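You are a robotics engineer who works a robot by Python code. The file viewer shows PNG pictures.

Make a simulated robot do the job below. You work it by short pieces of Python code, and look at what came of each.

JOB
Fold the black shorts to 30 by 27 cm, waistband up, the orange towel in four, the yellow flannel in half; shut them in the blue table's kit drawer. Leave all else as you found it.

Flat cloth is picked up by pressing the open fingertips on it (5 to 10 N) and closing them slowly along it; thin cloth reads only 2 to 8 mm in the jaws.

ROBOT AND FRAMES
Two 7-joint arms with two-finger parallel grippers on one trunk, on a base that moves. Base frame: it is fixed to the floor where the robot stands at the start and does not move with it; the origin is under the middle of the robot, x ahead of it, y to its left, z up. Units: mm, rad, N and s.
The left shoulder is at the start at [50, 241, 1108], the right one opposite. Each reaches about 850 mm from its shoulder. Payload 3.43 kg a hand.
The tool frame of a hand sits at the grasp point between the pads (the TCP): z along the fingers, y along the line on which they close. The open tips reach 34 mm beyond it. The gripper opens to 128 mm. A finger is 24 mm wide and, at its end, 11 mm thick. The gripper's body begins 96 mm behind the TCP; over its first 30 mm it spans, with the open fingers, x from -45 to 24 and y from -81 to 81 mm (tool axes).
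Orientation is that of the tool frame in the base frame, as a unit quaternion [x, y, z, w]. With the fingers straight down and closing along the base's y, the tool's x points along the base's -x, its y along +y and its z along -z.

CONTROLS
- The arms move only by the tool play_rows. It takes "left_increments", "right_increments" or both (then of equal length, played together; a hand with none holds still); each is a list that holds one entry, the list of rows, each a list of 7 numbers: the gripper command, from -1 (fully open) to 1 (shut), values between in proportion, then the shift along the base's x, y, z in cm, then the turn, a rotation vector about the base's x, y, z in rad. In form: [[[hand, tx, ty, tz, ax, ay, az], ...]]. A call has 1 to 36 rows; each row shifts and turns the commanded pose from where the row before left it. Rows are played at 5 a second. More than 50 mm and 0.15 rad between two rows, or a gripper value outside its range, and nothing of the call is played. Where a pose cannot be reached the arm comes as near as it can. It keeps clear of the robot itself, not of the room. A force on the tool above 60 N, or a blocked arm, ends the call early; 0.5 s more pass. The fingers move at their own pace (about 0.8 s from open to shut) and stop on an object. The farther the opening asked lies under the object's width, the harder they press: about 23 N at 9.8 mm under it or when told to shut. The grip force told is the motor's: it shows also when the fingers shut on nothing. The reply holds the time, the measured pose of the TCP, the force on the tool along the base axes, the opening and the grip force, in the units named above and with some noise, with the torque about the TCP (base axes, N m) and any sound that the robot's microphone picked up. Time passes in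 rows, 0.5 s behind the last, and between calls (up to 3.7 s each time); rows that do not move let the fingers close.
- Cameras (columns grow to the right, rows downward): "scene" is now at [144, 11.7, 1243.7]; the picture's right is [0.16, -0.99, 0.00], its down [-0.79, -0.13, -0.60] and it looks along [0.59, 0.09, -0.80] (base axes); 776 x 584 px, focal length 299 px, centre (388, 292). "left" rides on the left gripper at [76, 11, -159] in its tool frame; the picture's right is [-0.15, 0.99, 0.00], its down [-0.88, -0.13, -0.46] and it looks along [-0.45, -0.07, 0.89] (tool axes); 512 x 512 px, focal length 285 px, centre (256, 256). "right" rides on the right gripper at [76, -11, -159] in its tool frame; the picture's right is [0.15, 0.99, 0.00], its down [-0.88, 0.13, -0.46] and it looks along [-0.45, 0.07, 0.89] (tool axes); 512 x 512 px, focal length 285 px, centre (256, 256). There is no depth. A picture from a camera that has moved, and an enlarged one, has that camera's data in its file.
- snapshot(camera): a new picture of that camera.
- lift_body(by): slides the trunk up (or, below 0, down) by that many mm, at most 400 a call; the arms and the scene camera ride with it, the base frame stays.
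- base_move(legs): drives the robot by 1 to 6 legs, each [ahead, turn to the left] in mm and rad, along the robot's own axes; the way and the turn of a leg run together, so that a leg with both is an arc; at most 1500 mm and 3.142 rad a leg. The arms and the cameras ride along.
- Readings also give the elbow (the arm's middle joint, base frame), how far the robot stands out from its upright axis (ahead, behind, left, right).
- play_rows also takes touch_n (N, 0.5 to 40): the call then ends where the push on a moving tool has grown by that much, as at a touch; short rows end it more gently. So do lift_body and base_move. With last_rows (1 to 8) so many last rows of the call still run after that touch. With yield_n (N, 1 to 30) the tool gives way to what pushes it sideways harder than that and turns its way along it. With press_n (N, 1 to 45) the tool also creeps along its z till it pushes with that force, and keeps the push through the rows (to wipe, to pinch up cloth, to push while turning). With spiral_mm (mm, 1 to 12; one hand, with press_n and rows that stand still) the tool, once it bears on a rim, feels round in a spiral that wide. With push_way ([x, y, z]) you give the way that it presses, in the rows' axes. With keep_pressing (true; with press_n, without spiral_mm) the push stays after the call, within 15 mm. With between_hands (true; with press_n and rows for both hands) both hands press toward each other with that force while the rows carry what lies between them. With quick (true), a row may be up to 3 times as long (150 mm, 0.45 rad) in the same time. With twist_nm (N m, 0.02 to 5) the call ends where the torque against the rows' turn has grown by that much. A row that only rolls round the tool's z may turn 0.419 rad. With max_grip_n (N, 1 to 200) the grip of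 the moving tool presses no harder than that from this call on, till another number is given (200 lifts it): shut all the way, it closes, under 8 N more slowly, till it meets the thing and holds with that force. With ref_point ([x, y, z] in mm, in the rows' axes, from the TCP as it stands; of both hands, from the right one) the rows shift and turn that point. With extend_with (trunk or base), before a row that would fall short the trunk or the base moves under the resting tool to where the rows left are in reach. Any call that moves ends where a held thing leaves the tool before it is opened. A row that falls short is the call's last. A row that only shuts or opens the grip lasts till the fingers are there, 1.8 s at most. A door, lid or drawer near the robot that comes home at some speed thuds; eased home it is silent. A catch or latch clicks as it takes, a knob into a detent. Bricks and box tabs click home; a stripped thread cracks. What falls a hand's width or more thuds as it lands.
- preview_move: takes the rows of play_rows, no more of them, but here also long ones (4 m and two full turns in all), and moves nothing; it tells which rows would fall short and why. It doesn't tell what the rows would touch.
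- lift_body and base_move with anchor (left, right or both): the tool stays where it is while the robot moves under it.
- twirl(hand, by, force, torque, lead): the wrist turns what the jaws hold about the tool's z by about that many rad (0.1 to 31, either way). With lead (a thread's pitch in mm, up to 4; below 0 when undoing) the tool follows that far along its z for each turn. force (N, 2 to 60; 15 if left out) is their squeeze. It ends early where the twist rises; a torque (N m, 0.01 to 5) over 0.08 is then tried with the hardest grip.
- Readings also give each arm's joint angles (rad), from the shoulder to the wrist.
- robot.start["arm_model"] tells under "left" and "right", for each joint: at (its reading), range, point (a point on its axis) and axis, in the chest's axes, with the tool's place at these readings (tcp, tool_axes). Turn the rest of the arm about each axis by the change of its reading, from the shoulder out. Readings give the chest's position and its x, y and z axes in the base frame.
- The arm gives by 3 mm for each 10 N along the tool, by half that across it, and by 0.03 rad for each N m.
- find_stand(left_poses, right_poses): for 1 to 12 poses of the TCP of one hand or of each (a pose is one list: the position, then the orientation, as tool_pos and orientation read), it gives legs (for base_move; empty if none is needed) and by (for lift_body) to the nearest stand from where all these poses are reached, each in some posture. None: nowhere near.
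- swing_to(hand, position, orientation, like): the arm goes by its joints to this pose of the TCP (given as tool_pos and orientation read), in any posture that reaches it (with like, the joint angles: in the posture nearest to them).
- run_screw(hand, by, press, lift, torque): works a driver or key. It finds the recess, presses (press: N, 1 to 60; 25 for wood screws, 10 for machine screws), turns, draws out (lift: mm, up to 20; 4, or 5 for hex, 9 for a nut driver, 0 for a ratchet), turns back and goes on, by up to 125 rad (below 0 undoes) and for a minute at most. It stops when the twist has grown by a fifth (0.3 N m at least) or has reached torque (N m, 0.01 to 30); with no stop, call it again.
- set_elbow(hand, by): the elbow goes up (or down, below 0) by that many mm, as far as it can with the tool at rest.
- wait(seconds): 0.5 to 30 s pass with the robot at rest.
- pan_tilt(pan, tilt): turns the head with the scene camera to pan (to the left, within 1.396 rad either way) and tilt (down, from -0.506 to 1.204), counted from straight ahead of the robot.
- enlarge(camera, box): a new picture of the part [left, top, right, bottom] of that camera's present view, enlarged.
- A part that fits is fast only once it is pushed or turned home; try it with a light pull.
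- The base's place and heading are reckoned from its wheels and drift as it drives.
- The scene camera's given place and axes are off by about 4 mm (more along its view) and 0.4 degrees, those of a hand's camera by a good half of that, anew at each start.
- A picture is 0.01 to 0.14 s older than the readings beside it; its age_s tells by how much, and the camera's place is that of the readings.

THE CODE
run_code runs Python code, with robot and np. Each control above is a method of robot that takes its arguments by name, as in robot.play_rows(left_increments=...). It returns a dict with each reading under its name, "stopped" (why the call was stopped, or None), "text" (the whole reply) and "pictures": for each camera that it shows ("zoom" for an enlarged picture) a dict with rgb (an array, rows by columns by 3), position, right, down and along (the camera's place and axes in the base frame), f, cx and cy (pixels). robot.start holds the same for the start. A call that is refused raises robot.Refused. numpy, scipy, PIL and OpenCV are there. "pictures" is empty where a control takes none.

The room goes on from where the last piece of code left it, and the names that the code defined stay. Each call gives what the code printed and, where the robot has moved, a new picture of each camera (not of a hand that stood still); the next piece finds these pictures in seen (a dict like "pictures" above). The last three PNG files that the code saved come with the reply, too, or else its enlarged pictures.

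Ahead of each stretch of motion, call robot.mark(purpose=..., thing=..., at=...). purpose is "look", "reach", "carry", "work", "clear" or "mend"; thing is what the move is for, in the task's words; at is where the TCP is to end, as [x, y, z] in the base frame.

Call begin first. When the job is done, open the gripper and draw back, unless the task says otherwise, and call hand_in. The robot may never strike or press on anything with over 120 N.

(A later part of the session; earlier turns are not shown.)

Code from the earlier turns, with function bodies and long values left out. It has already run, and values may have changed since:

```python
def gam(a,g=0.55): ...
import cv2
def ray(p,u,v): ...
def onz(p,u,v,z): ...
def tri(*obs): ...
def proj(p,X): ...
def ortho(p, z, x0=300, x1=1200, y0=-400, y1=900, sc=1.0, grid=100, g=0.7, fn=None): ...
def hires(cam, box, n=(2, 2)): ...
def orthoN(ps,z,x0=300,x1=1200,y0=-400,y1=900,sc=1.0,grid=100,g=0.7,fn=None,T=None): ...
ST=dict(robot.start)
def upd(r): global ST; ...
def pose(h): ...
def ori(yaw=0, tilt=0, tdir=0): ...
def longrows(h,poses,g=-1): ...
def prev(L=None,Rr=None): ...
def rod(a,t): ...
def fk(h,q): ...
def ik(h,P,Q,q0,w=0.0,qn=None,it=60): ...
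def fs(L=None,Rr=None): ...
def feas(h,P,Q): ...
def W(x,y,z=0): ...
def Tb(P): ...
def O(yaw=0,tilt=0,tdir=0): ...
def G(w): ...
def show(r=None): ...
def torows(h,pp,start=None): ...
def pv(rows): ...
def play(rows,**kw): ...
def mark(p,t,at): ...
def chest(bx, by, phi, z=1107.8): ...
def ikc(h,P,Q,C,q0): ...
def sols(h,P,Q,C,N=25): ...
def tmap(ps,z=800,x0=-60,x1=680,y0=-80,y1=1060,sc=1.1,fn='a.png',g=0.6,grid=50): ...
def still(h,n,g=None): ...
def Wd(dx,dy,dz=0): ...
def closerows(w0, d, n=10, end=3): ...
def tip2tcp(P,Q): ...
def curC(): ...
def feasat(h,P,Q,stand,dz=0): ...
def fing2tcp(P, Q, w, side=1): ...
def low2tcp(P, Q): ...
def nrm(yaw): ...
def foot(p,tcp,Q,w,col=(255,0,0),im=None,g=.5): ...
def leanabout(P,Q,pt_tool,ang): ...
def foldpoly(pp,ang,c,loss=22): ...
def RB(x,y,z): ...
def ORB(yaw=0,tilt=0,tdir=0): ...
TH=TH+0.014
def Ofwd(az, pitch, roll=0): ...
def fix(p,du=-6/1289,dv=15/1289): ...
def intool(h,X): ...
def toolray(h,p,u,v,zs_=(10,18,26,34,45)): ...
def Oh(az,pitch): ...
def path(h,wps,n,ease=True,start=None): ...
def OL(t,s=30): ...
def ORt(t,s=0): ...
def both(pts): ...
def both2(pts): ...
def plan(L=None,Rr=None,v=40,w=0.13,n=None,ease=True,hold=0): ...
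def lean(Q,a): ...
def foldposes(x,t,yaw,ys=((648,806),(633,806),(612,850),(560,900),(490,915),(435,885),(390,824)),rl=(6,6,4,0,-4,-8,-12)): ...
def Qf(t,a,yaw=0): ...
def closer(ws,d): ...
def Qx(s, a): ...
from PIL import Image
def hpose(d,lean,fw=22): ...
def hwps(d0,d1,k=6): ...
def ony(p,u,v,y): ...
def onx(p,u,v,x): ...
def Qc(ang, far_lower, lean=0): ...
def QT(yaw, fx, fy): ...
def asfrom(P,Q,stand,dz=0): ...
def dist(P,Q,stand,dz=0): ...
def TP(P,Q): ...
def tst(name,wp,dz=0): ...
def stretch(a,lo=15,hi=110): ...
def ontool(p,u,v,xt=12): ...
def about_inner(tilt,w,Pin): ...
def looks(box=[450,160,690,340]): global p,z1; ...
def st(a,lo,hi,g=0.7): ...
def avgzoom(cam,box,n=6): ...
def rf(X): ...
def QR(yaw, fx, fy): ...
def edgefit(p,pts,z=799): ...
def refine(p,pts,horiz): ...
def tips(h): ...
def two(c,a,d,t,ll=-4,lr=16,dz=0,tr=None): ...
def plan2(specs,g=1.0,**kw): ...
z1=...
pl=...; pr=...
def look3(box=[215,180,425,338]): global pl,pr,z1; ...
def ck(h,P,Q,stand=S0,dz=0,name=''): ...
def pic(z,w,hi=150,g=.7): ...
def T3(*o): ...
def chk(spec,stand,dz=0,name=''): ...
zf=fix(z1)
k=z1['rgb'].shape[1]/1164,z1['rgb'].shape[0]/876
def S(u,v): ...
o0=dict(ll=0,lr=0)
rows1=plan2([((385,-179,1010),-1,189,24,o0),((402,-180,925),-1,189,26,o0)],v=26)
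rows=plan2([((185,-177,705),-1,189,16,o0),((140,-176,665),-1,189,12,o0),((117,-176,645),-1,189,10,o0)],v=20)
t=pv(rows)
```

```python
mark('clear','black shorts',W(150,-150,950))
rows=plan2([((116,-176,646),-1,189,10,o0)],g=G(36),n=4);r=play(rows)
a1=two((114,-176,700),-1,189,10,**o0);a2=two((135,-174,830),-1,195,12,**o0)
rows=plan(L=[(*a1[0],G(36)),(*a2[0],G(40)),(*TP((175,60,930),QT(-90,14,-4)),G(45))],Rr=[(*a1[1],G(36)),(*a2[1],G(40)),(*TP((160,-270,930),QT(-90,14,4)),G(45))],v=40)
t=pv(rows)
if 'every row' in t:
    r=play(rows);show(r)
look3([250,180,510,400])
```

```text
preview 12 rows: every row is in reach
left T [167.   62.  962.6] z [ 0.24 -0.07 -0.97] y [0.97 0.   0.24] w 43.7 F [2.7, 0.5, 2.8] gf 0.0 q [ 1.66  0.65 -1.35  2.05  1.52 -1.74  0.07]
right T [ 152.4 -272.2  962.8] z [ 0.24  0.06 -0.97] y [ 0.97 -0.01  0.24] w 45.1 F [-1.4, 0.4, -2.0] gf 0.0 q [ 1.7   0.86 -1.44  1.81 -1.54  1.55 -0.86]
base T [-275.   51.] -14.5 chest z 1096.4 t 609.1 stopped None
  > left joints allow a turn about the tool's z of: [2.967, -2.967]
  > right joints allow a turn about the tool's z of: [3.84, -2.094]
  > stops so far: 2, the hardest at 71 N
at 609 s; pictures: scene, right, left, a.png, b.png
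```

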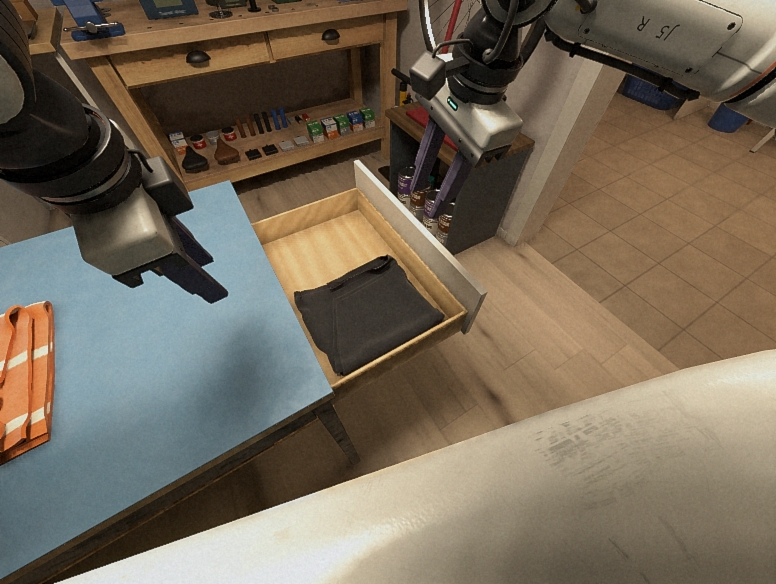

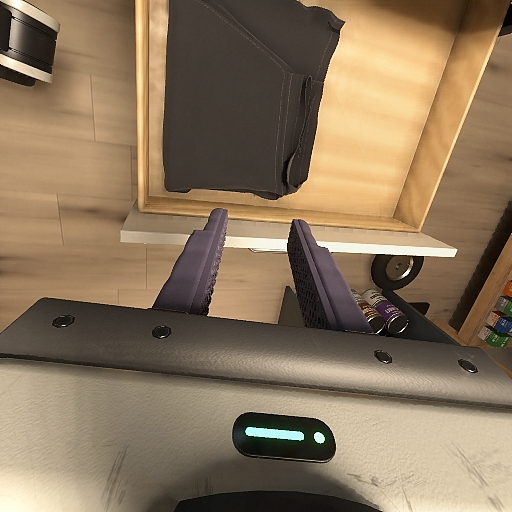

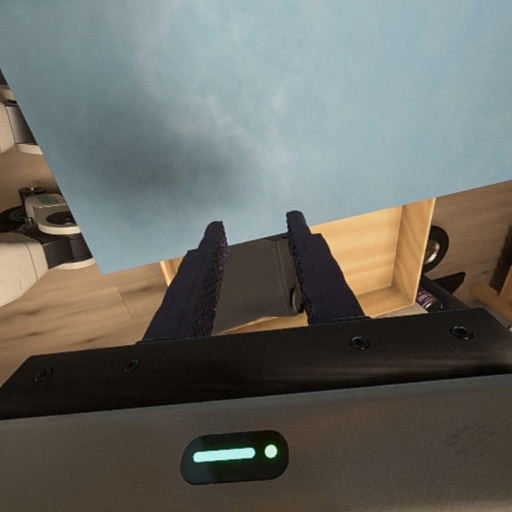

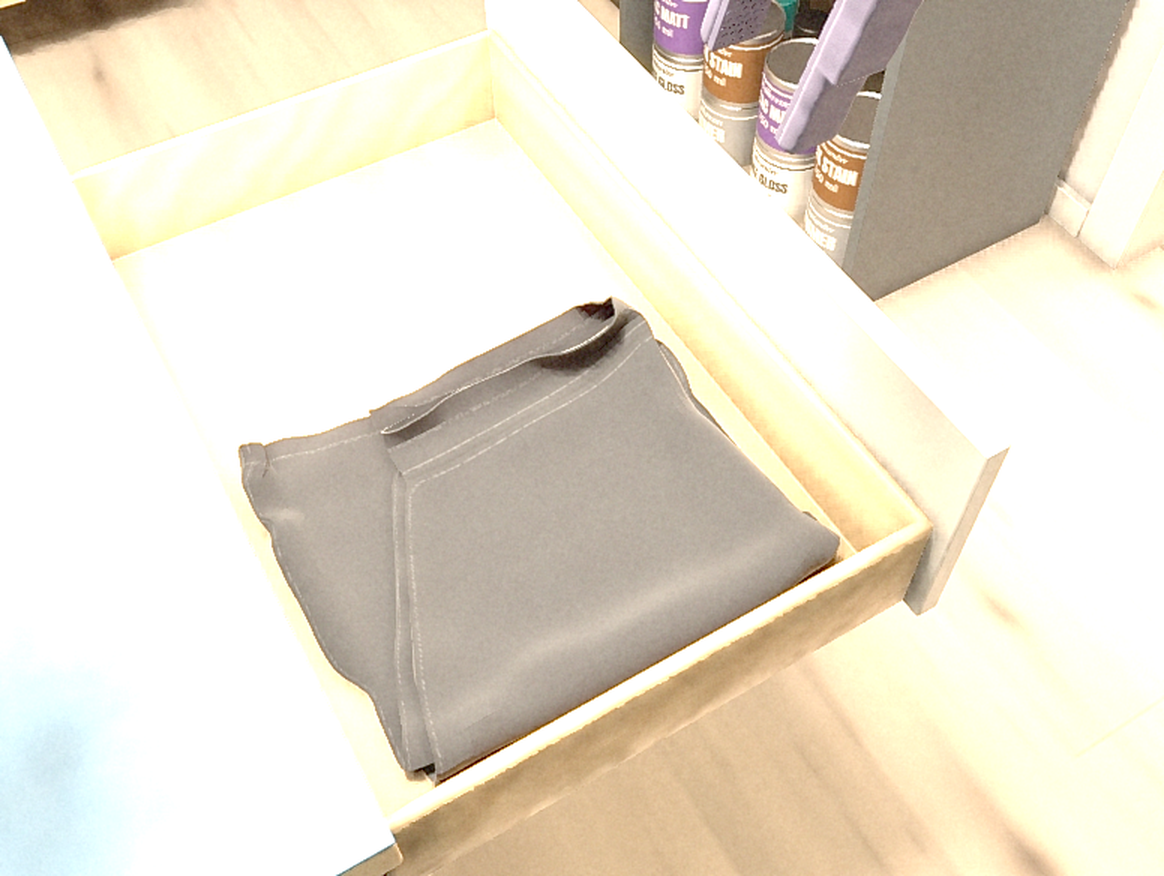

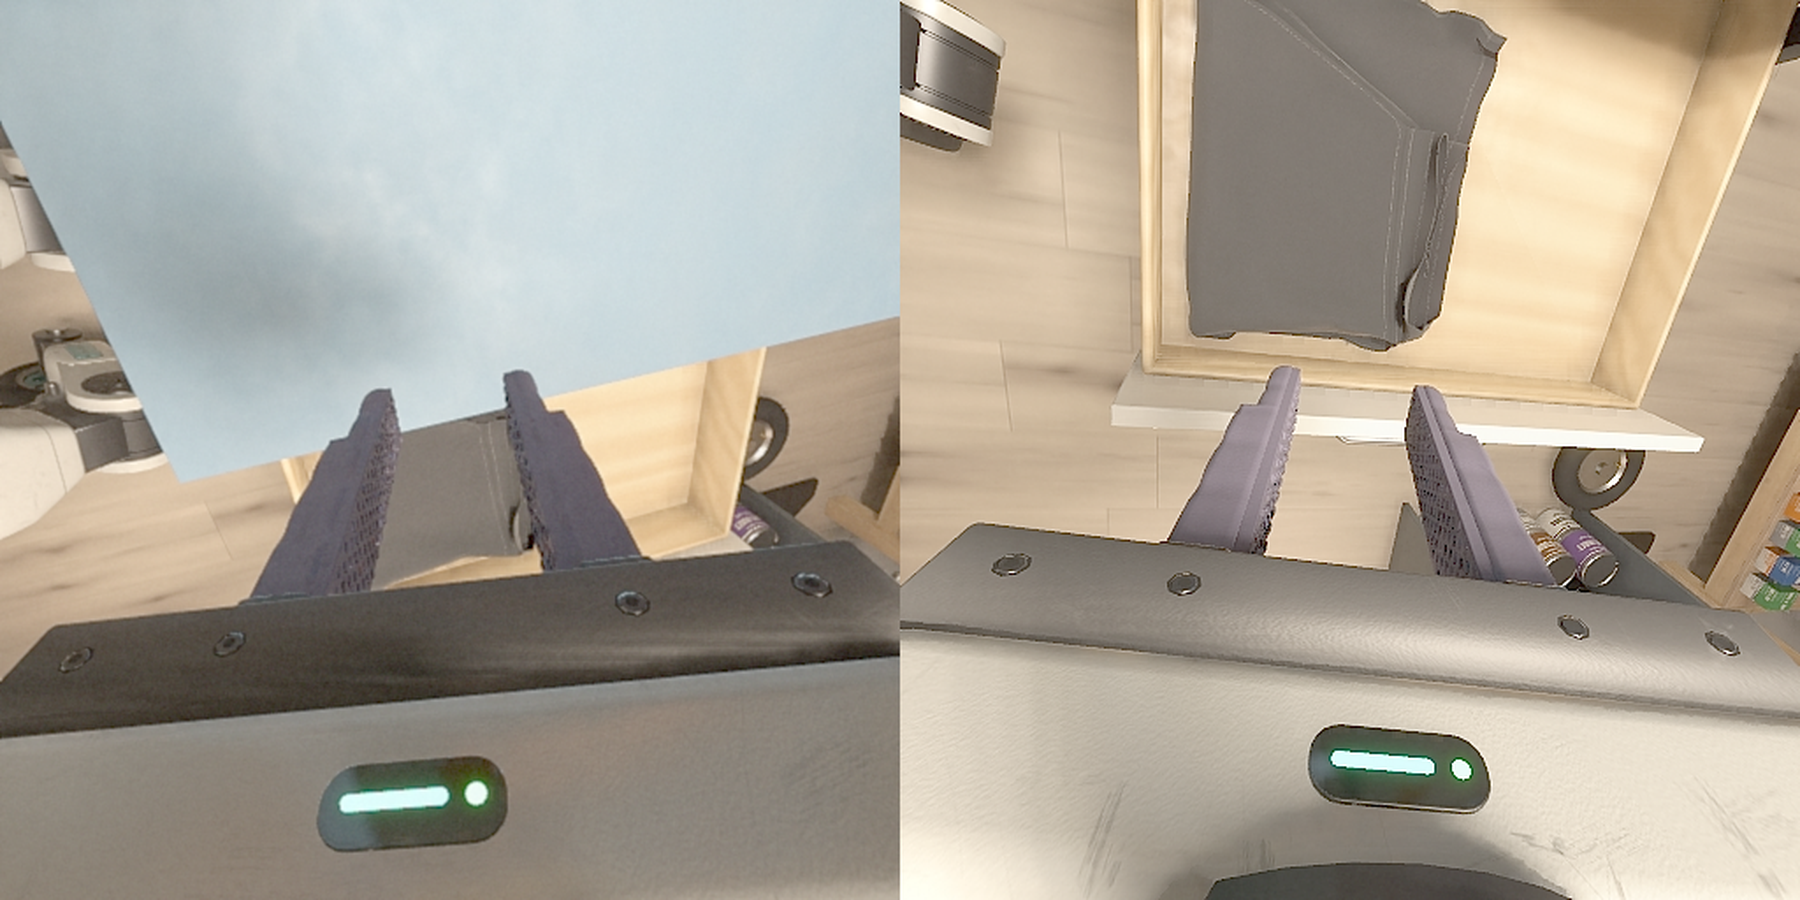

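```python
zf=fix(z1);k=z1['rgb'].shape[1]/1164,z1['rgb'].shape[0]/876
P1=[Tb(onz(*S(u,v),z))[:2] for u,v,z in((240,447,632),(262,443,632),(243,480,626),(275,545,626),(335,668,626),(408,770,628),(437,781,630),(838,545,632),(810,513,628),(660,340,624),(612,298,640),(580,307,632),(372,410,630))]
P2=[Tb(onz(pr,*uv,z))[:2] for uv,z in(((165,188),632),((168,0),630),((344,22),632),((320,8),628),((306,182),636),((275,199),624),((185,193),626),((323,85),630))]
print(np.round(P1).tolist());print(np.round(P2).tolist())
print(cv2.minAreaRect(np.array(P1,np.float32)),cv2.minAreaRect(np.array(P2+P1[5:7],np.float32)))
print('far wall',Tb(onz(pr,393,216,618)).round(),Tb(onz(pr,455,40,618)).round())
```

```text
[[346.0, -42.0], [342.0, -55.0], [326.0, -35.0], [272.0, -33.0], [180.0, -31.0], [105.0, -39.0], [91.0, -49.0], [93.0, -314.0], [122.0, -316.0], [288.0, -317.0], [325.0, -302.0], [336.0, -283.0], [331.0, -125.0]]
[[88.0, -309.0], [88.0, -66.0], [340.0, -38.0], [299.0, -28.0], [330.0, -275.0], [281.0, -313.0], [120.0, -316.0], [327.0, -122.0]]
((217.76080322265625, -173.64720153808594), (285.4132995605469, 254.93038940429688), 89.58372497558594) ((213.73846435546875, -172.0106658935547), (287.3685607910156, 251.27207946777344), 89.8907699584961)
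far wall [ 556. -329.  618.] [560. -14. 618.]
at 609 s; pictures: none, as the robot has not moved
```

```python
print('B: towel crease as it lies')
for S_ in[(-230,760,-30),(-230,800,-38),(-225,720,-25)]:
    print(S_)
    chk(two((272,495,806),-90,180,15,ll=14,lr=10),S_,0,' pinch')
    chk(two((272,400,940),-90,180,25,ll=16,lr=12),S_,0,' touch')
print('flannel')
for S_ in[(-230,760,8),(-235,640,22)]:
    chk(two((155,837,803),0,180,-8,ll=-3,lr=8),S_,0,f' {S_}')
print('drawer')
for S_,dz in[((-240,-150,0),0),((-240,-150,0),-80),((-255,-100,-6),-80)]:
    print(S_,dz)
    chk(two((540,-182,800),0,180,42,ll=0,lr=0),S_,dz,' touch')
    chk(two((368,-182,648),0,180,14,ll=0,lr=0),S_,dz,' end')
```

```text
B: towel crease as it lies
(-230, 760, -30)
 pinch -> every row is in reach
 touch -> every row is in reach
(-230, 800, -38)
 pinch -> every row is in reach
 touch -> every row is in reach
(-225, 720, -25)
 pinch -> every row is in reach
 touch -> every row is in reach
flannel
 (-230, 760, 8) -> every row is in reach
 (-235, 640, 22) -> every row is in reach
drawer
(-240, -150, 0) 0
 touch -> every row is in reach
 end -> every row is in reach
(-240, -150, 0) -80
 touch -> every row is in reach
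 end -> every row is in reach
(-255, -100, -6) -80
 touch -> every row is in reach
 end -> every row is in reach
at 609 s; pictures: scene
```

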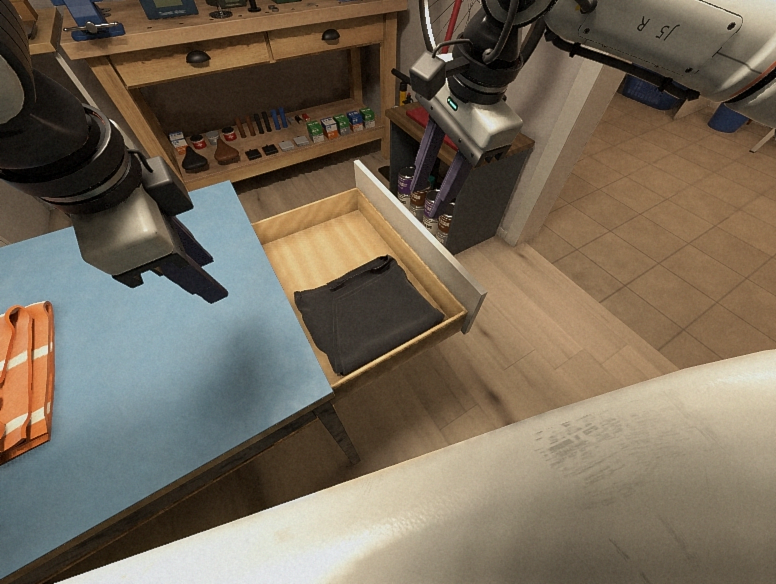

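```python
mark('reach','yellow flannel',W(155,837,900))
phi=np.degrees(ST['robot x, y, heading'][2]-TH)
r=upd(robot.base_move(legs=[[0,float(np.radians(88-phi))]]));show(r);print(ST['stands out'],ST['head pan, tilt'])
p=robot.snapshot(camera='scene')['pictures']['scene'];Image.fromarray(gam(p['rgb'],.6)).resize((1164,876),Image.LANCZOS).save('a.png')
```

```text
left T [-383.4  480.8  962.9] z [ 0.02  0.25 -0.97] y [-0.22  0.95  0.24] w 43.7 F [-1.7, 2.5, 2.5] gf 0.1 q [ 1.66  0.65 -1.35  2.05  1.52 -1.74  0.07]
right T [-53.2 539.  963.1] z [-0.12  0.22 -0.97] y [-0.2   0.95  0.24] w 45.1 F [0.2, -1.5, -1.1] gf 0.0 q [ 1.7   0.87 -1.44  1.82 -1.54  1.55 -0.87]
base T [-281.   50.] 88.0 chest z 1096.4 t 614.0 stopped None
  > stops so far: 2, the hardest at 71 N
[540.0, 280.0, 480.0, 530.0] [-0.298, 0.951]
at 614 s; pictures: scene, right, left, a.png
```

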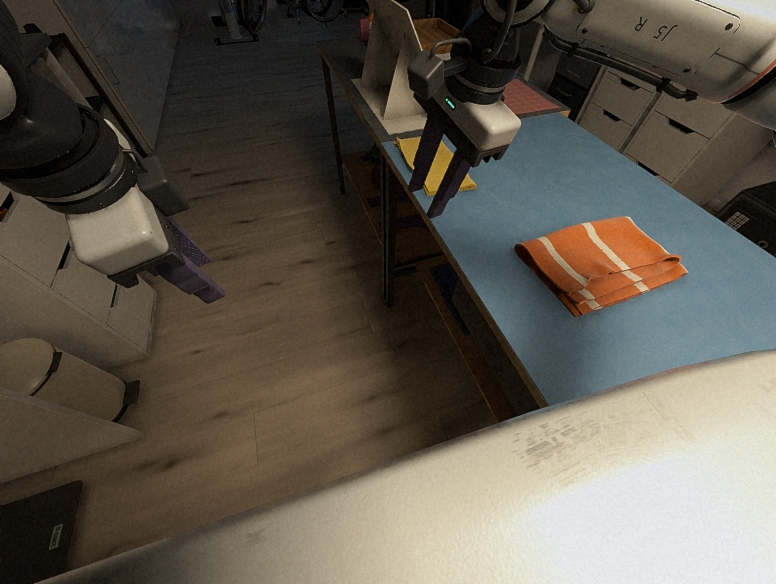

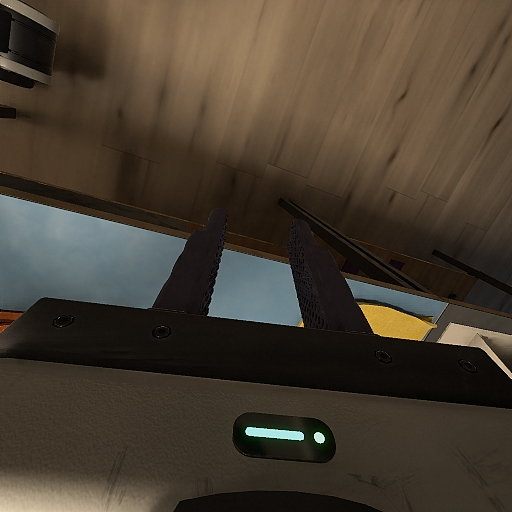

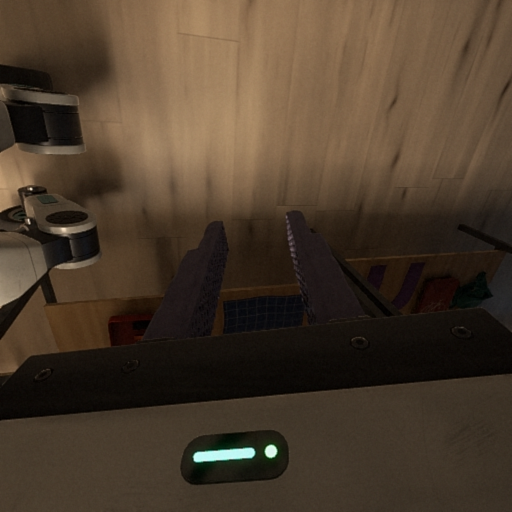

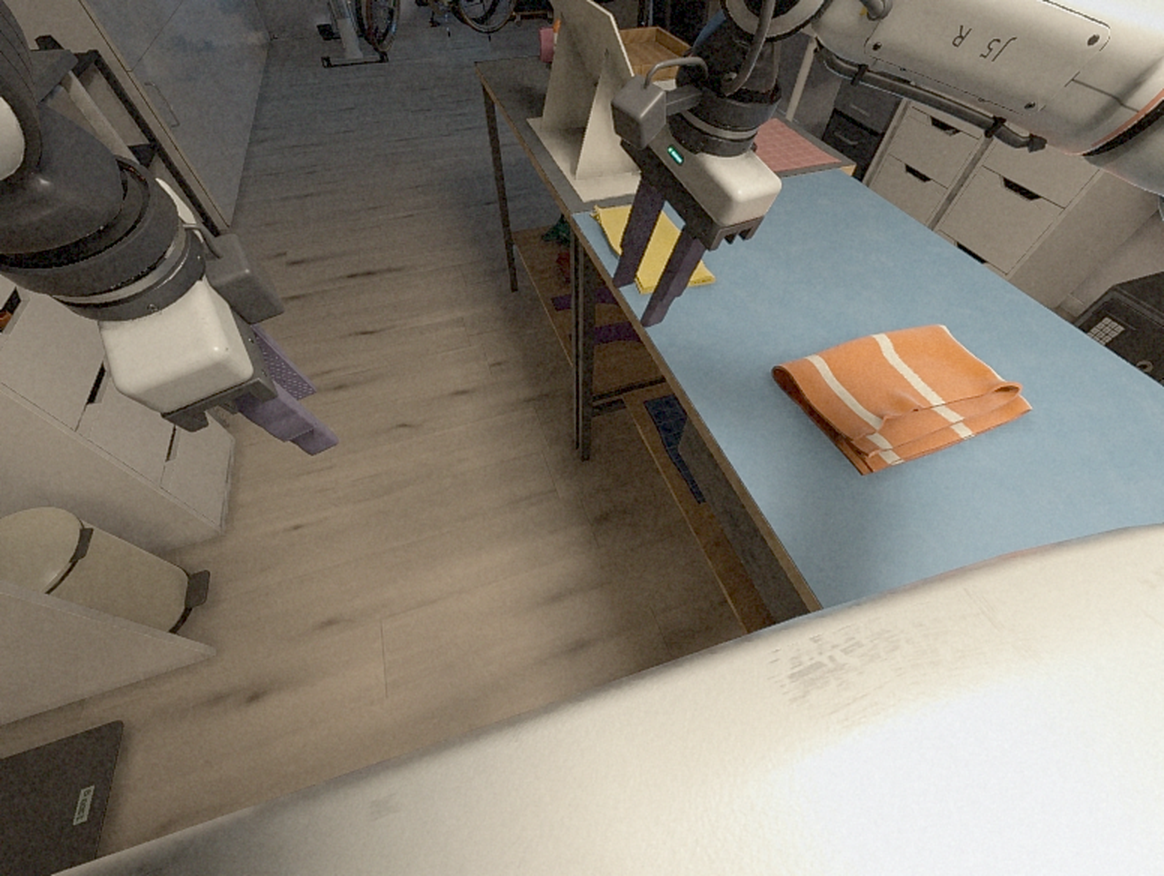

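```python
zc=avgzoom('scene',[320,0,500,200],3);Image.fromarray(st(zc['rgb'],0,160,.6)).resize((int(zc['rgb'].shape[1]*1.7),int(zc['rgb'].shape[0]*1.7)),Image.LANCZOS).save('a.png');print(zc['rgb'].shape)
pf=fix(p)
for n,uv in[('plate near-front',(581,200)),('plate far-front',(527,120)),('strut',(577,178)),('strut2',(635,172)),('card foot',(543,120)),('table corner',(572,214)),('flannel',(593,207)),('flannel',(643,292)),('flannel',(715,280)),('towel',(772,370)),('towel',(945,325)),('towel',(865,473)),('towel',(1030,408))]:
    print(n,Tb(onz(pf,uv[0]/1.5,uv[1]/1.5,801)).round())
for z in(1000,1050,1100): print(z,Tb(onz(pf,610/1.5,12/1.5,z)).round())
print(Tb(np.array(ST['left_elbow'])),Tb(np.array(ST['right_elbow'])))
```

```text
(584, 776, 3)
plate near-front [  47. 1027.  801.]
plate far-front [  54. 1448.  801.]
strut [  70. 1116.  801.]
strut2 [ 194. 1102.  801.]
card foot [  92. 1435.  801.]
table corner [ 13. 982. 801.]
flannel [ 60. 994. 801.]
flannel [ 42. 720. 801.]
flannel [164. 711. 801.]
towel [135. 508. 801.]
towel [427. 503. 801.]
towel [142. 334. 801.]
towel [403. 343. 801.]
1000 [ 234. 1374. 1000.]
1050 [ 129. 1117. 1050.]
1100 [  24.  860. 1100.]
[-676.51931029  373.8574196  1125.        ] [ 197.50300779  295.99865318 1127.        ]
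at 614 s; pictures: a.png
```

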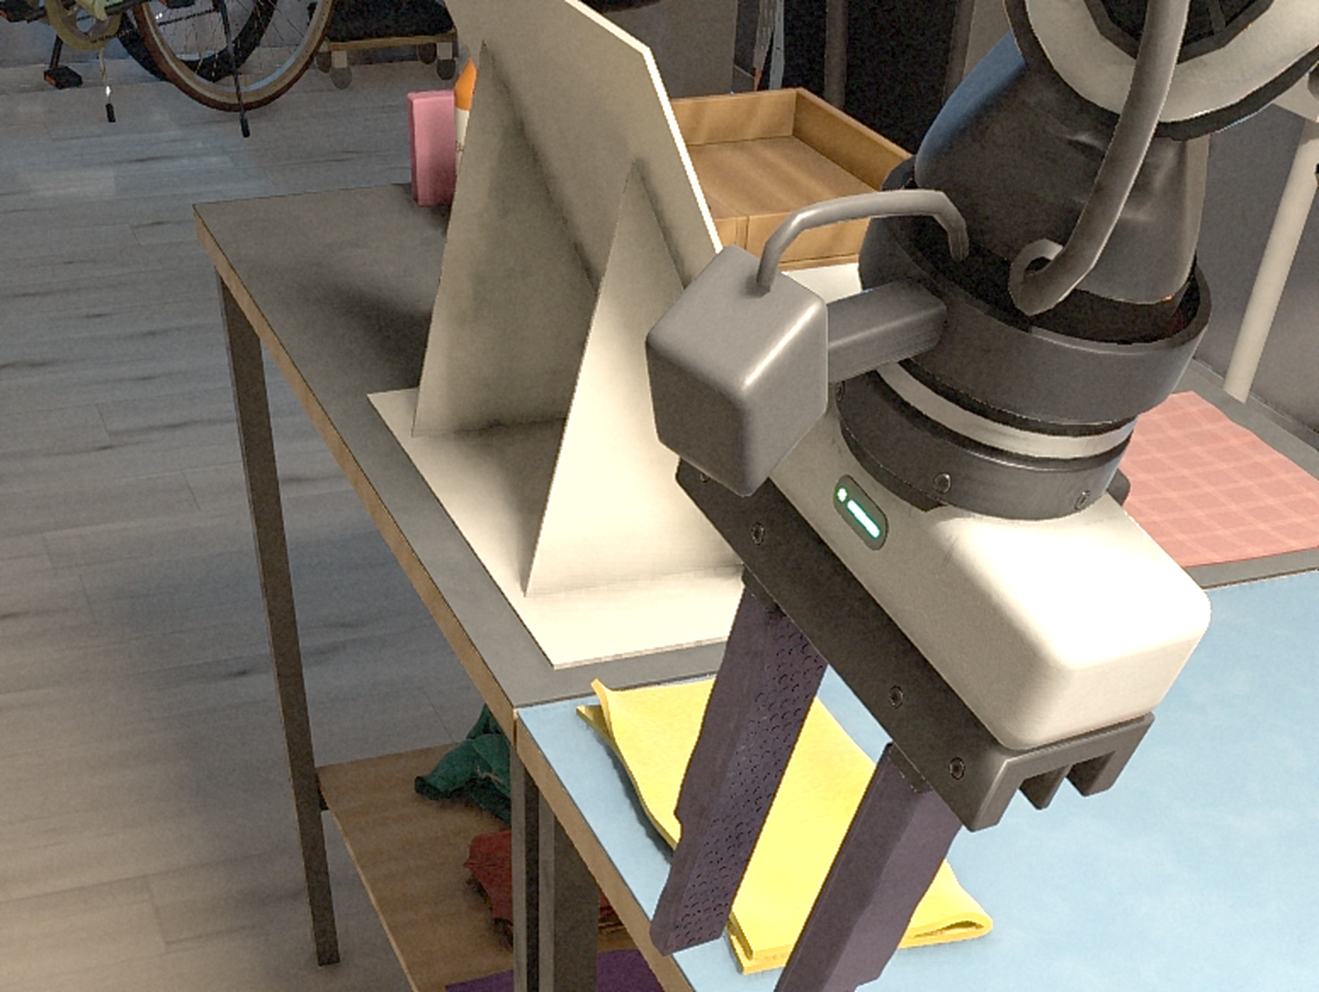

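```python
SA=(-235,560)
chk(two((155,830,803),0,155,-8,ll=3,lr=4),(*SA,35),0,'flannel')
for ph in(-8,2,10):
    chk(two((272,495,806),-90,180,15,ll=12,lr=6),(*SA,ph),0,f'{ph} pinch')
    chk(two((272,400,940),-90,180,22,ll=14,lr=8),(*SA,ph),0,f'{ph} touch')
```

```text
flannel -> every row is in reach
-8 pinch -> every row is in reach
-8 touch -> every row is in reach
2 pinch -> left hand would fall short: row 1 (row 1: the arm would meet the other arm; short by 67.0 mm and 0.436 rad; another posture of the arm reaches the last pose; with extend_with the robot looks for a place from which the rows are in reach)
2 touch -> left hand would fall short: row 1 (row 1: the arm would meet the other arm; short by 68.0 mm and 0.384 rad; another posture of the arm reaches the last pose; with extend_with the robot looks for a place from which the rows are in reach) | right hand would fall s
10 pinch -> left hand would fall short: row 1 (row 1: the arm would meet the other arm; short by 108.0 mm and 0.628 rad; another posture of the arm reaches the last pose; with extend_with the robot looks for a place from which the rows are in reach)
10 touch -> left hand would fall short: row 1 (row 1: the arm would meet the other arm; short by 119.0 mm and 0.593 rad; no clear posture reaches the last pose from here; it does with the base 200.0 mm ahead and 0.0 to the left; it does with the tool turned by [0.175, -0.
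at 614 s; pictures: scene
```

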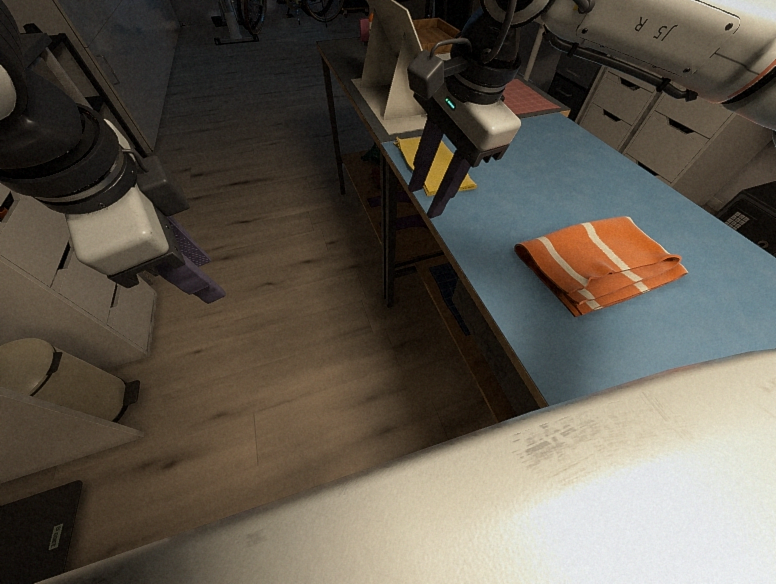

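```python
SA=(-238,590)
chk(two((155,828,803),0,152,-8,ll=3,lr=4),(*SA,31),0,'flannel')
ok=[]
for ph in(-8,-15,-22):
    chk(two((272,495,806),-90,185,15,ll=10,lr=6),(*SA,ph),0,f'{ph} pinch')
    chk(two((272,400,940),-90,170,20,ll=12,lr=8),(*SA,ph),0,f'{ph} touch')
mark('reach','yellow flannel',W(130,830,930))
r=upd(robot.base_move(legs=[[455,0],[75,-0.62],[22,-0.375]]));show(r)
p=robot.snapshot(camera='scene')['pictures']['scene'];Image.fromarray(gam(p['rgb'],.6)).resize((1164,876),Image.LANCZOS).save('a.png')
```

```text
flannel -> every row is in reach
-8 pinch -> every row is in reach
-8 touch -> every row is in reach
-15 pinch -> every row is in reach
-15 touch -> every row is in reach
-22 pinch -> every row is in reach
-22 touch -> every row is in reach
left T [ 87.4 903.4 962.8] z [ 0.22  0.12 -0.97] y [0.68 0.69 0.24] w 43.7 F [1.3, 1.4, 1.1] gf 0.0 q [ 1.66  0.65 -1.35  2.05  1.52 -1.74  0.07]
right T [312.6 655.2 963.1] z [ 0.12  0.22 -0.97] y [0.69 0.68 0.24] w 45.1 F [0.7, -2.1, -1.3] gf 0.1 q [ 1.7   0.86 -1.44  1.82 -1.54  1.55 -0.87]
base T [-218.  584.] 30.0 chest z 1096.4 t 619.8 stopped None
  > stops so far: 2, the hardest at 71 N
at 620 s; pictures: scene, right, left, a.png
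```

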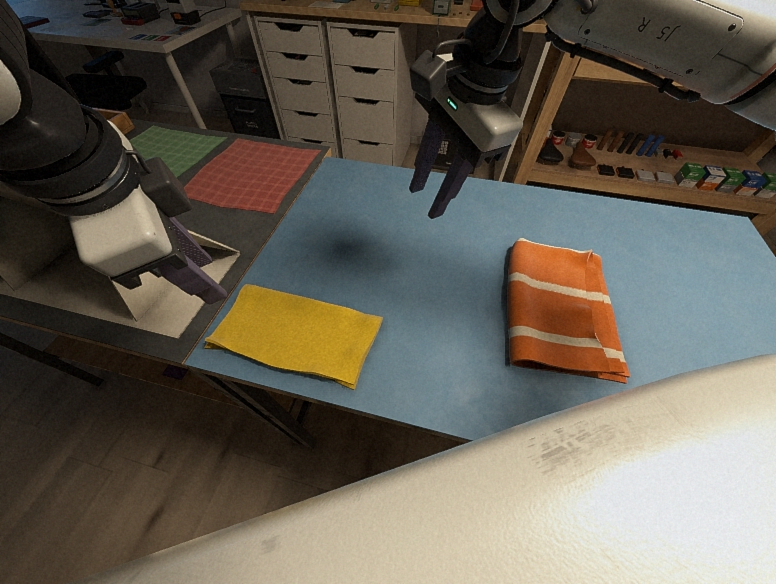

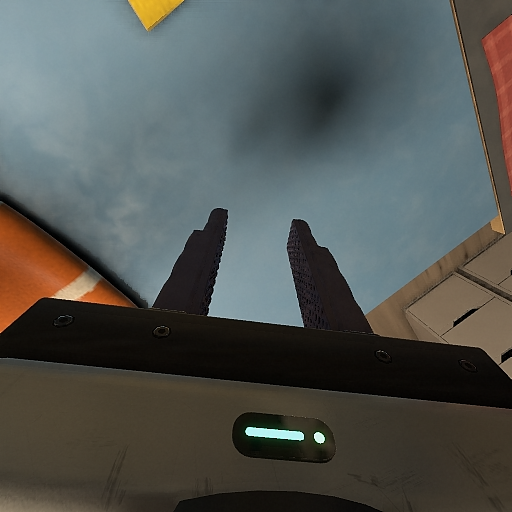

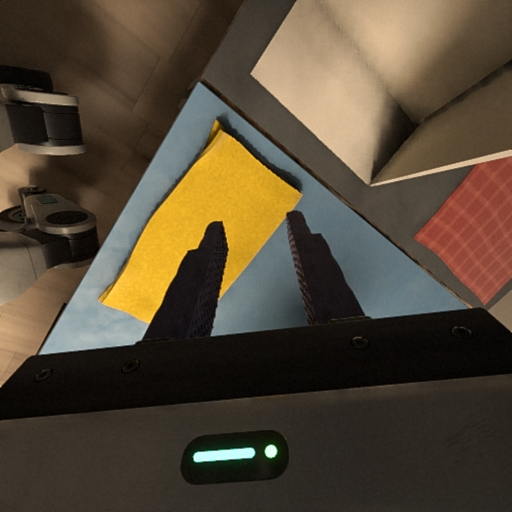

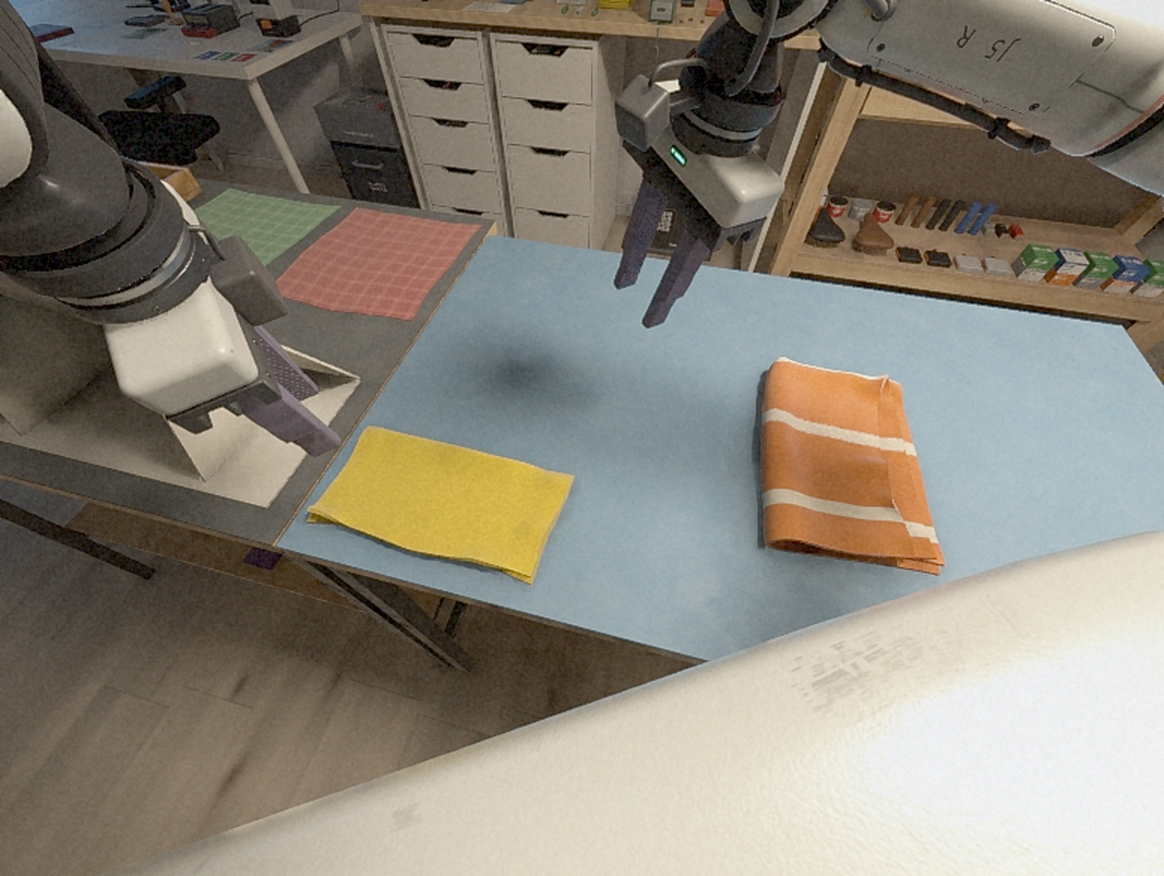

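```python
pf=fix(p);pl=seen['left'];pr=seen['right']
for n,uv,z in[('table corner',(276,544),799),('edge',(700,660),799),('far left',(486,235),799),('far right',(1122,324),799),('fl far-left',(366,427),805),('fl far-right',(574,475),805),('fl near-right',(532,583),802),('fl near-left',(306,522),802),('tw near-left',(766,545),815),('tw mid-left',(763,460),815),('tw far-left',(775,362),815),('tw near-right',(941,574),802),('tw far-right',(903,390),802),('card foot',(359,380),803),('plate',(268,506),802)]:
    print(n,Tb(onz(pf,uv[0]/1.5,uv[1]/1.5,z)).round())
print('hand cam: table corner',Tb(onz(pl,200,80,799)).round(),'fl far-left',Tb(onz(pl,302,196,805)).round(),'crease',Tb(onz(pl,222,296,805)).round(),'fl far-right',Tb(onz(pr,149,30,805)).round(),'card foot',Tb(onz(pl,371,184,803)).round())
print('card edge at y=foot',[Tb(onz(pl,512,154,z)).round() for z in(900,950,1000,1050)])
print('elbow',Tb(np.array(ST['left_elbow'])).round())
```

```text
table corner [ 22. 976. 799.]
edge [  9. 548. 799.]
far left [621. 968. 799.]
far right [603. -29. 799.]
fl far-left [176. 957. 805.]
fl far-right [166. 699. 805.]
fl near-right [ 41. 711. 802.]
fl near-left [ 50. 958. 802.]
tw near-left [124. 496. 815.]
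tw mid-left [225. 497. 815.]
tw far-left [388. 480. 815.]
tw near-right [137. 325. 802.]
tw far-right [387. 315. 802.]
card foot [ 245. 1006.  803.]
plate [  57. 1008.  802.]
hand cam: table corner [ 19. 976. 799.] fl far-left [177. 946. 805.] crease [170. 780. 805.] fl far-right [166. 699. 805.] card foot [ 248. 1008.  803.]
card edge at y=foot [array([ 281., 1092.,  900.]), array([ 218., 1059.,  950.]), array([ 154., 1025., 1000.]), array([  91.,  992., 1050.])]
elbow [-159. 1094. 1125.]
at 620 s; pictures: none, as the robot has not moved
```

```python
mark('reach','yellow flannel',W(165,815,870))
a0=two((135,812,900),3,150,0,ll=2,lr=12);a=two((162,814,835),-2.5,140,-7,ll=3,lr=11)
rows=plan(L=[(*a0[0],G(42)),(*a[0],G(40))],Rr=[(*TP((190,725,905),QT(-80,0,12)),G(42)),(*a[1],G(40))],v=32)
t=pv(rows)
if 'every row' in t:
    r=play(rows);show(r);print('elbow',Tb(np.array(ST['left_elbow'])).round(),tips('left'),tips('right'))
look3([150,200,450,425])
```

```text
preview 11 rows: every row is in reach
left T [169.2 882.3 869. ] z [-0.12  0.06 -0.99] y [ 0.99 -0.04 -0.13] w 40.8 F [0.8, 2.1, 2.0] gf 0.0 q [ 1.56  0.25 -1.51  1.37  1.57 -1.76 -1.02]
right T [163.2 737.6 868.3] z [-0.11  0.19 -0.98] y [ 0.99 -0.03 -0.12] w 39.1 F [0.1, -1.3, -0.4] gf 0.1 q [ 1.55  0.59 -1.52  1.92 -1.52  1.4   0.33]
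base T [-217.  584.] 30.0 chest z 1091.0 t 622.6 stopped None
  > left joints allow a turn about the tool's z of: [1.92, -4.014]
  > right joints allow a turn about the tool's z of: [2.618, -3.316]
  > stops so far: 2, the hardest at 71 N
elbow [ -61. 1020. 1088.] [[185.2, 883.4, 832.8], [144.8, 885.1, 837.9]] [[178.9, 743.5, 832.8], [140.1, 744.7, 837.5]]
at 623 s; pictures: scene, right, left, a.png, b.png
```

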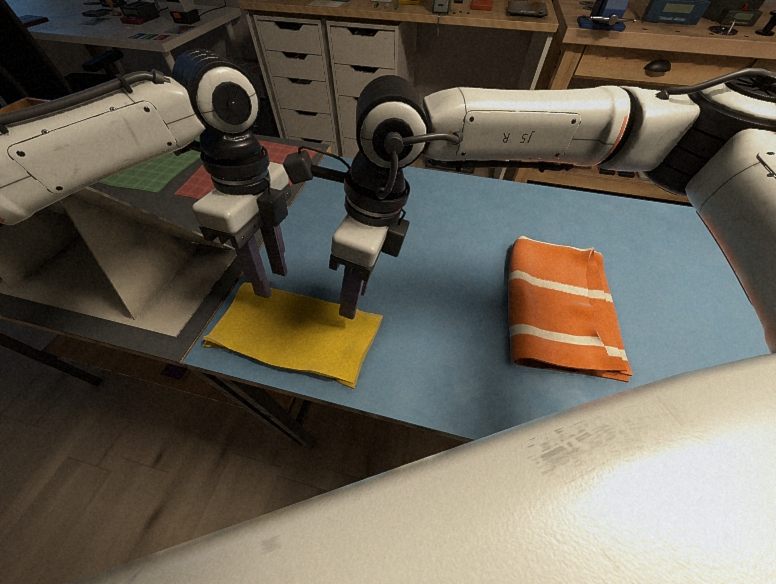

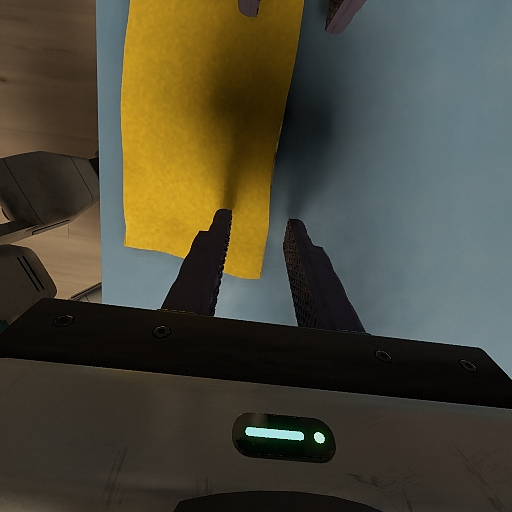

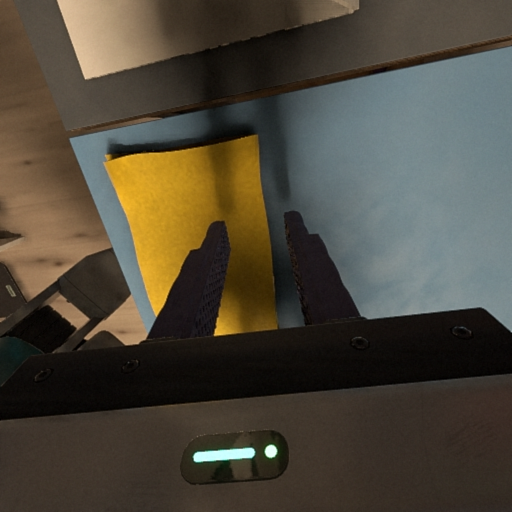

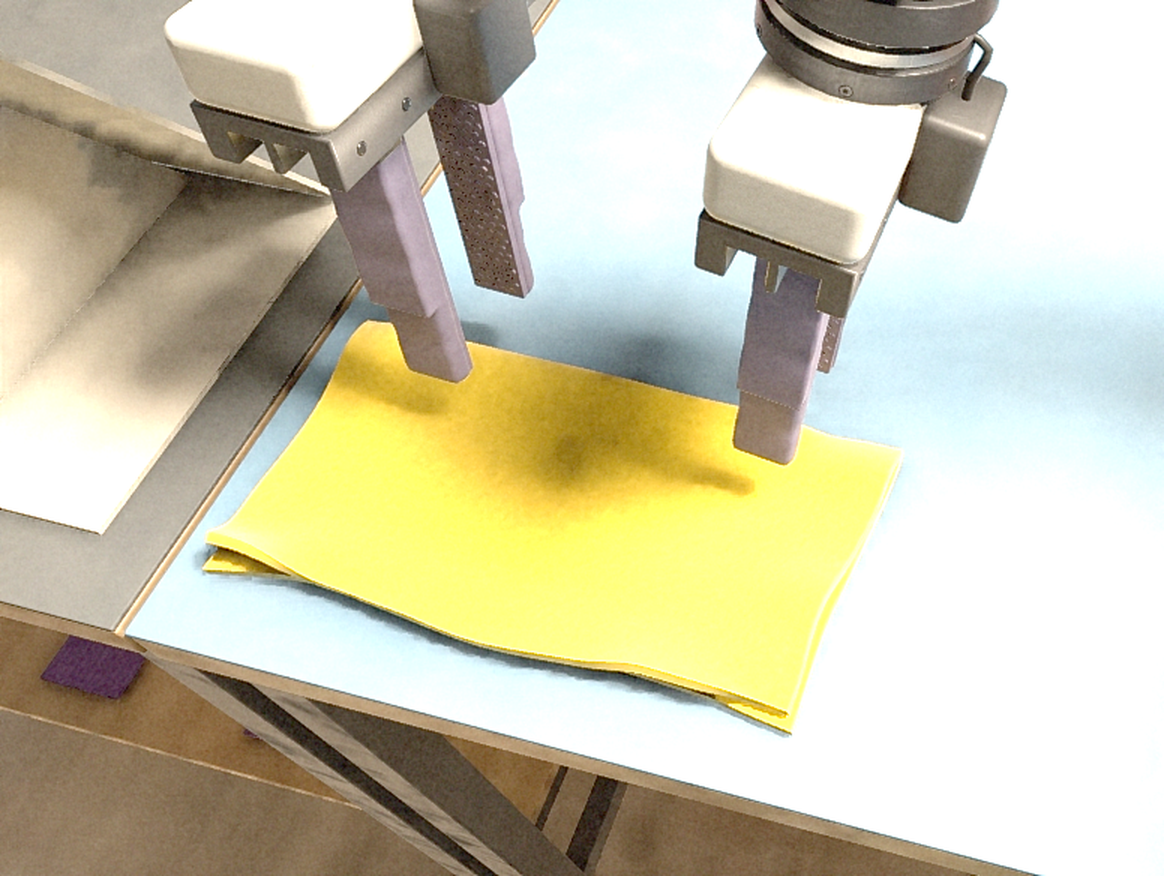

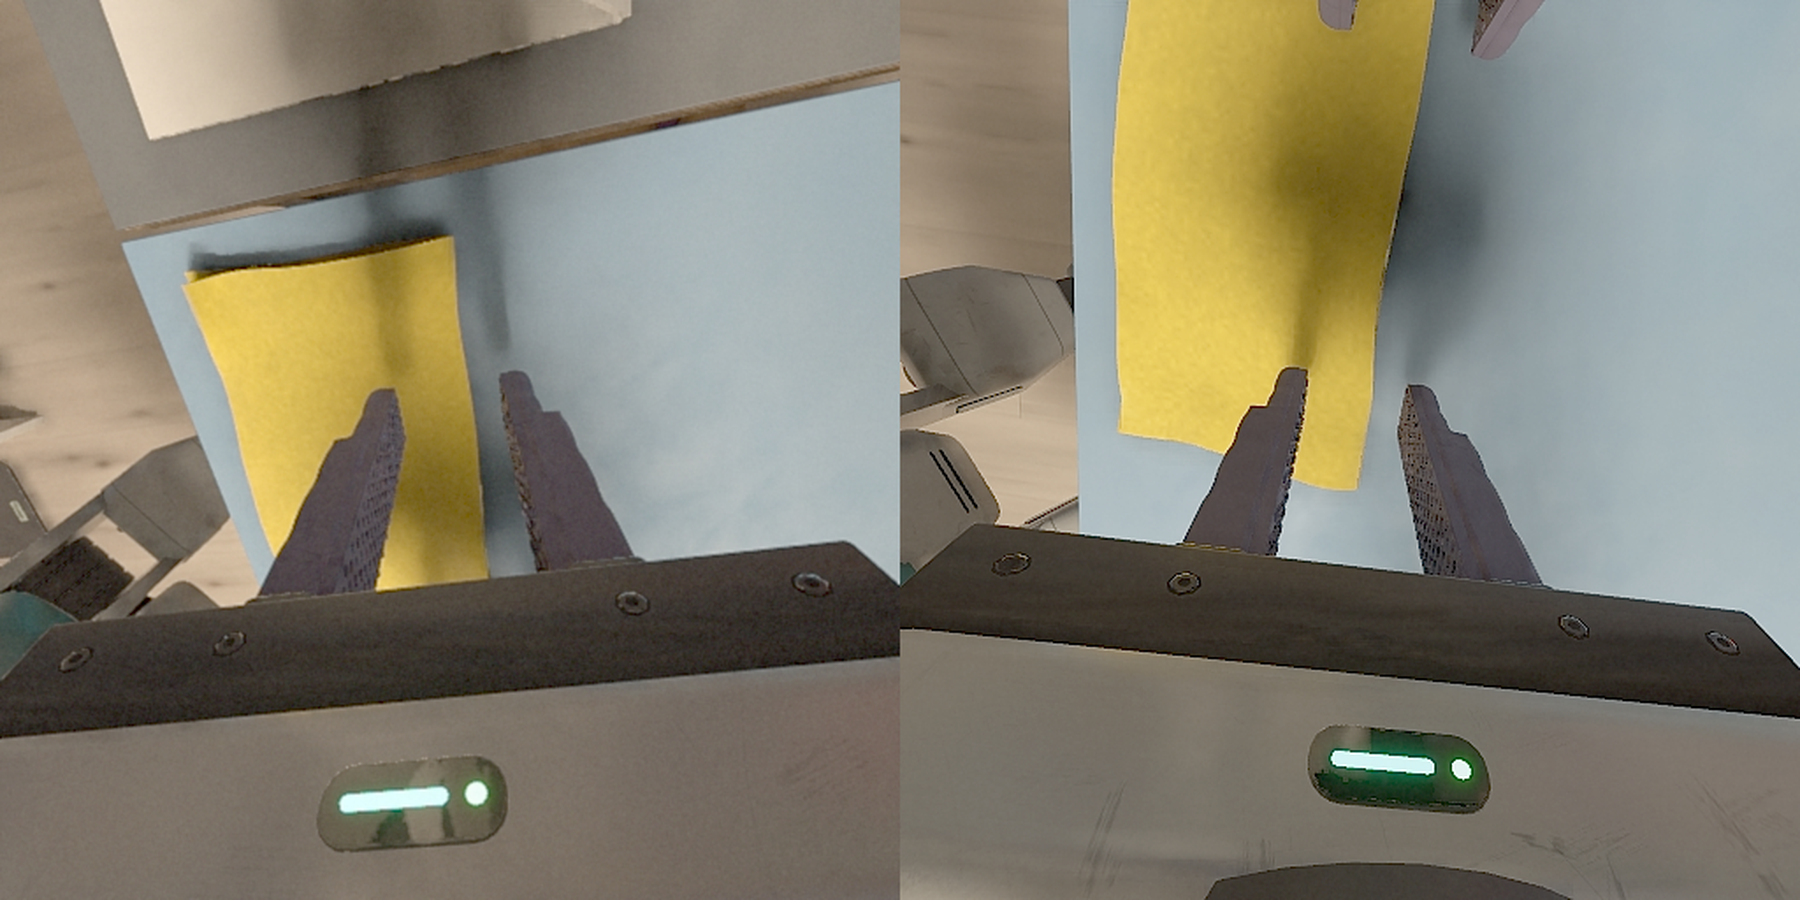

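```python
print([Tb(onz(pl,*uv,806)).round() for uv in((258,135),(265,200),(276,310))],[Tb(onz(pr,*uv,806)).round() for uv in((260,278),(270,200),(285,105))])
mark('reach','yellow flannel',W(155,815,838))
a=two((162,814,814),-2.5,140,-9,ll=3,lr=10)
rows=plan(L=[(*a[0],G(40))],Rr=[(*a[1],G(40))],v=14)
r=play(rows)
rr=[[G(40),0,0,-0.3,0,0,0]]+still('left',6,G(40))+closer([33,26,20,14,8],(-16,0.7))
r=play({'left':rr,'right':rr},press_n=7);show(r);print(tips('left'),tips('right'))
mark('carry','yellow flannel',W(130,800,900))
rows=plan2([((135,812,845),-3,141,-5,dict(ll=3,lr=11))],v=16);r=play(rows);show(r)
look3([170,230,420,418])
```

```text
[array([174., 947., 806.]), array([170., 899., 806.]), array([162., 793., 806.])] [array([166., 697., 806.]), array([166., 764., 806.]), array([168., 834., 806.])]
left T [153.6 881.7 839. ] z [-0.15  0.05 -0.99] y [ 0.99 -0.04 -0.15] w 7.7 F [3.5, -0.4, 6.6] gf 15.6 q [ 1.48  0.28 -1.54  1.42  1.53 -1.72 -0.99]
right T [147.3 740.6 839.6] z [-0.14  0.19 -0.97] y [ 0.99 -0.03 -0.15] w 5.5 F [3.4, 1.4, 6.1] gf 16.5 q [ 1.47  0.56 -1.56  1.92 -1.58  1.34  0.35]
base T [-217.  584.] 30.0 chest z 1099.4 t 627.3 stopped None
  > left joints allow a turn about the tool's z of: [1.92, -4.014]
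  > right joints allow a turn about the tool's z of: [2.618, -3.316]
  > stops so far: 2, the hardest at 71 N
[[152.5, 883.5, 804.8], [144.8, 883.7, 806.0]] [[145.2, 746.9, 806.1], [139.7, 747.1, 807.0]]
left T [140.1 879.7 875.1] z [-0.09  0.05 -0.99] y [ 0.99 -0.06 -0.09] w 4.8 F [2.0, -2.4, 2.6] gf 23.2 q [ 1.53  0.35 -1.48  1.57  1.55 -1.74 -0.94]
right T [132.9 735.6 875.6] z [-0.08  0.19 -0.98] y [ 1.   -0.04 -0.09] w 4.8 F [1.6, 4.3, -1.2] gf 15.0 q [ 1.55  0.56 -1.52  2.02 -1.58  1.4   0.47]
base T [-217.  584.] 30.0 chest z 1099.4 t 628.7 stopped None
  > left joints allow a turn about the tool's z of: [1.92, -3.84]
  > right joints allow a turn about the tool's z of: [2.443, -3.316]
  > stops so far: 2, the hardest at 71 N
at 629 s; pictures: scene, right, left, a.png, b.png
```

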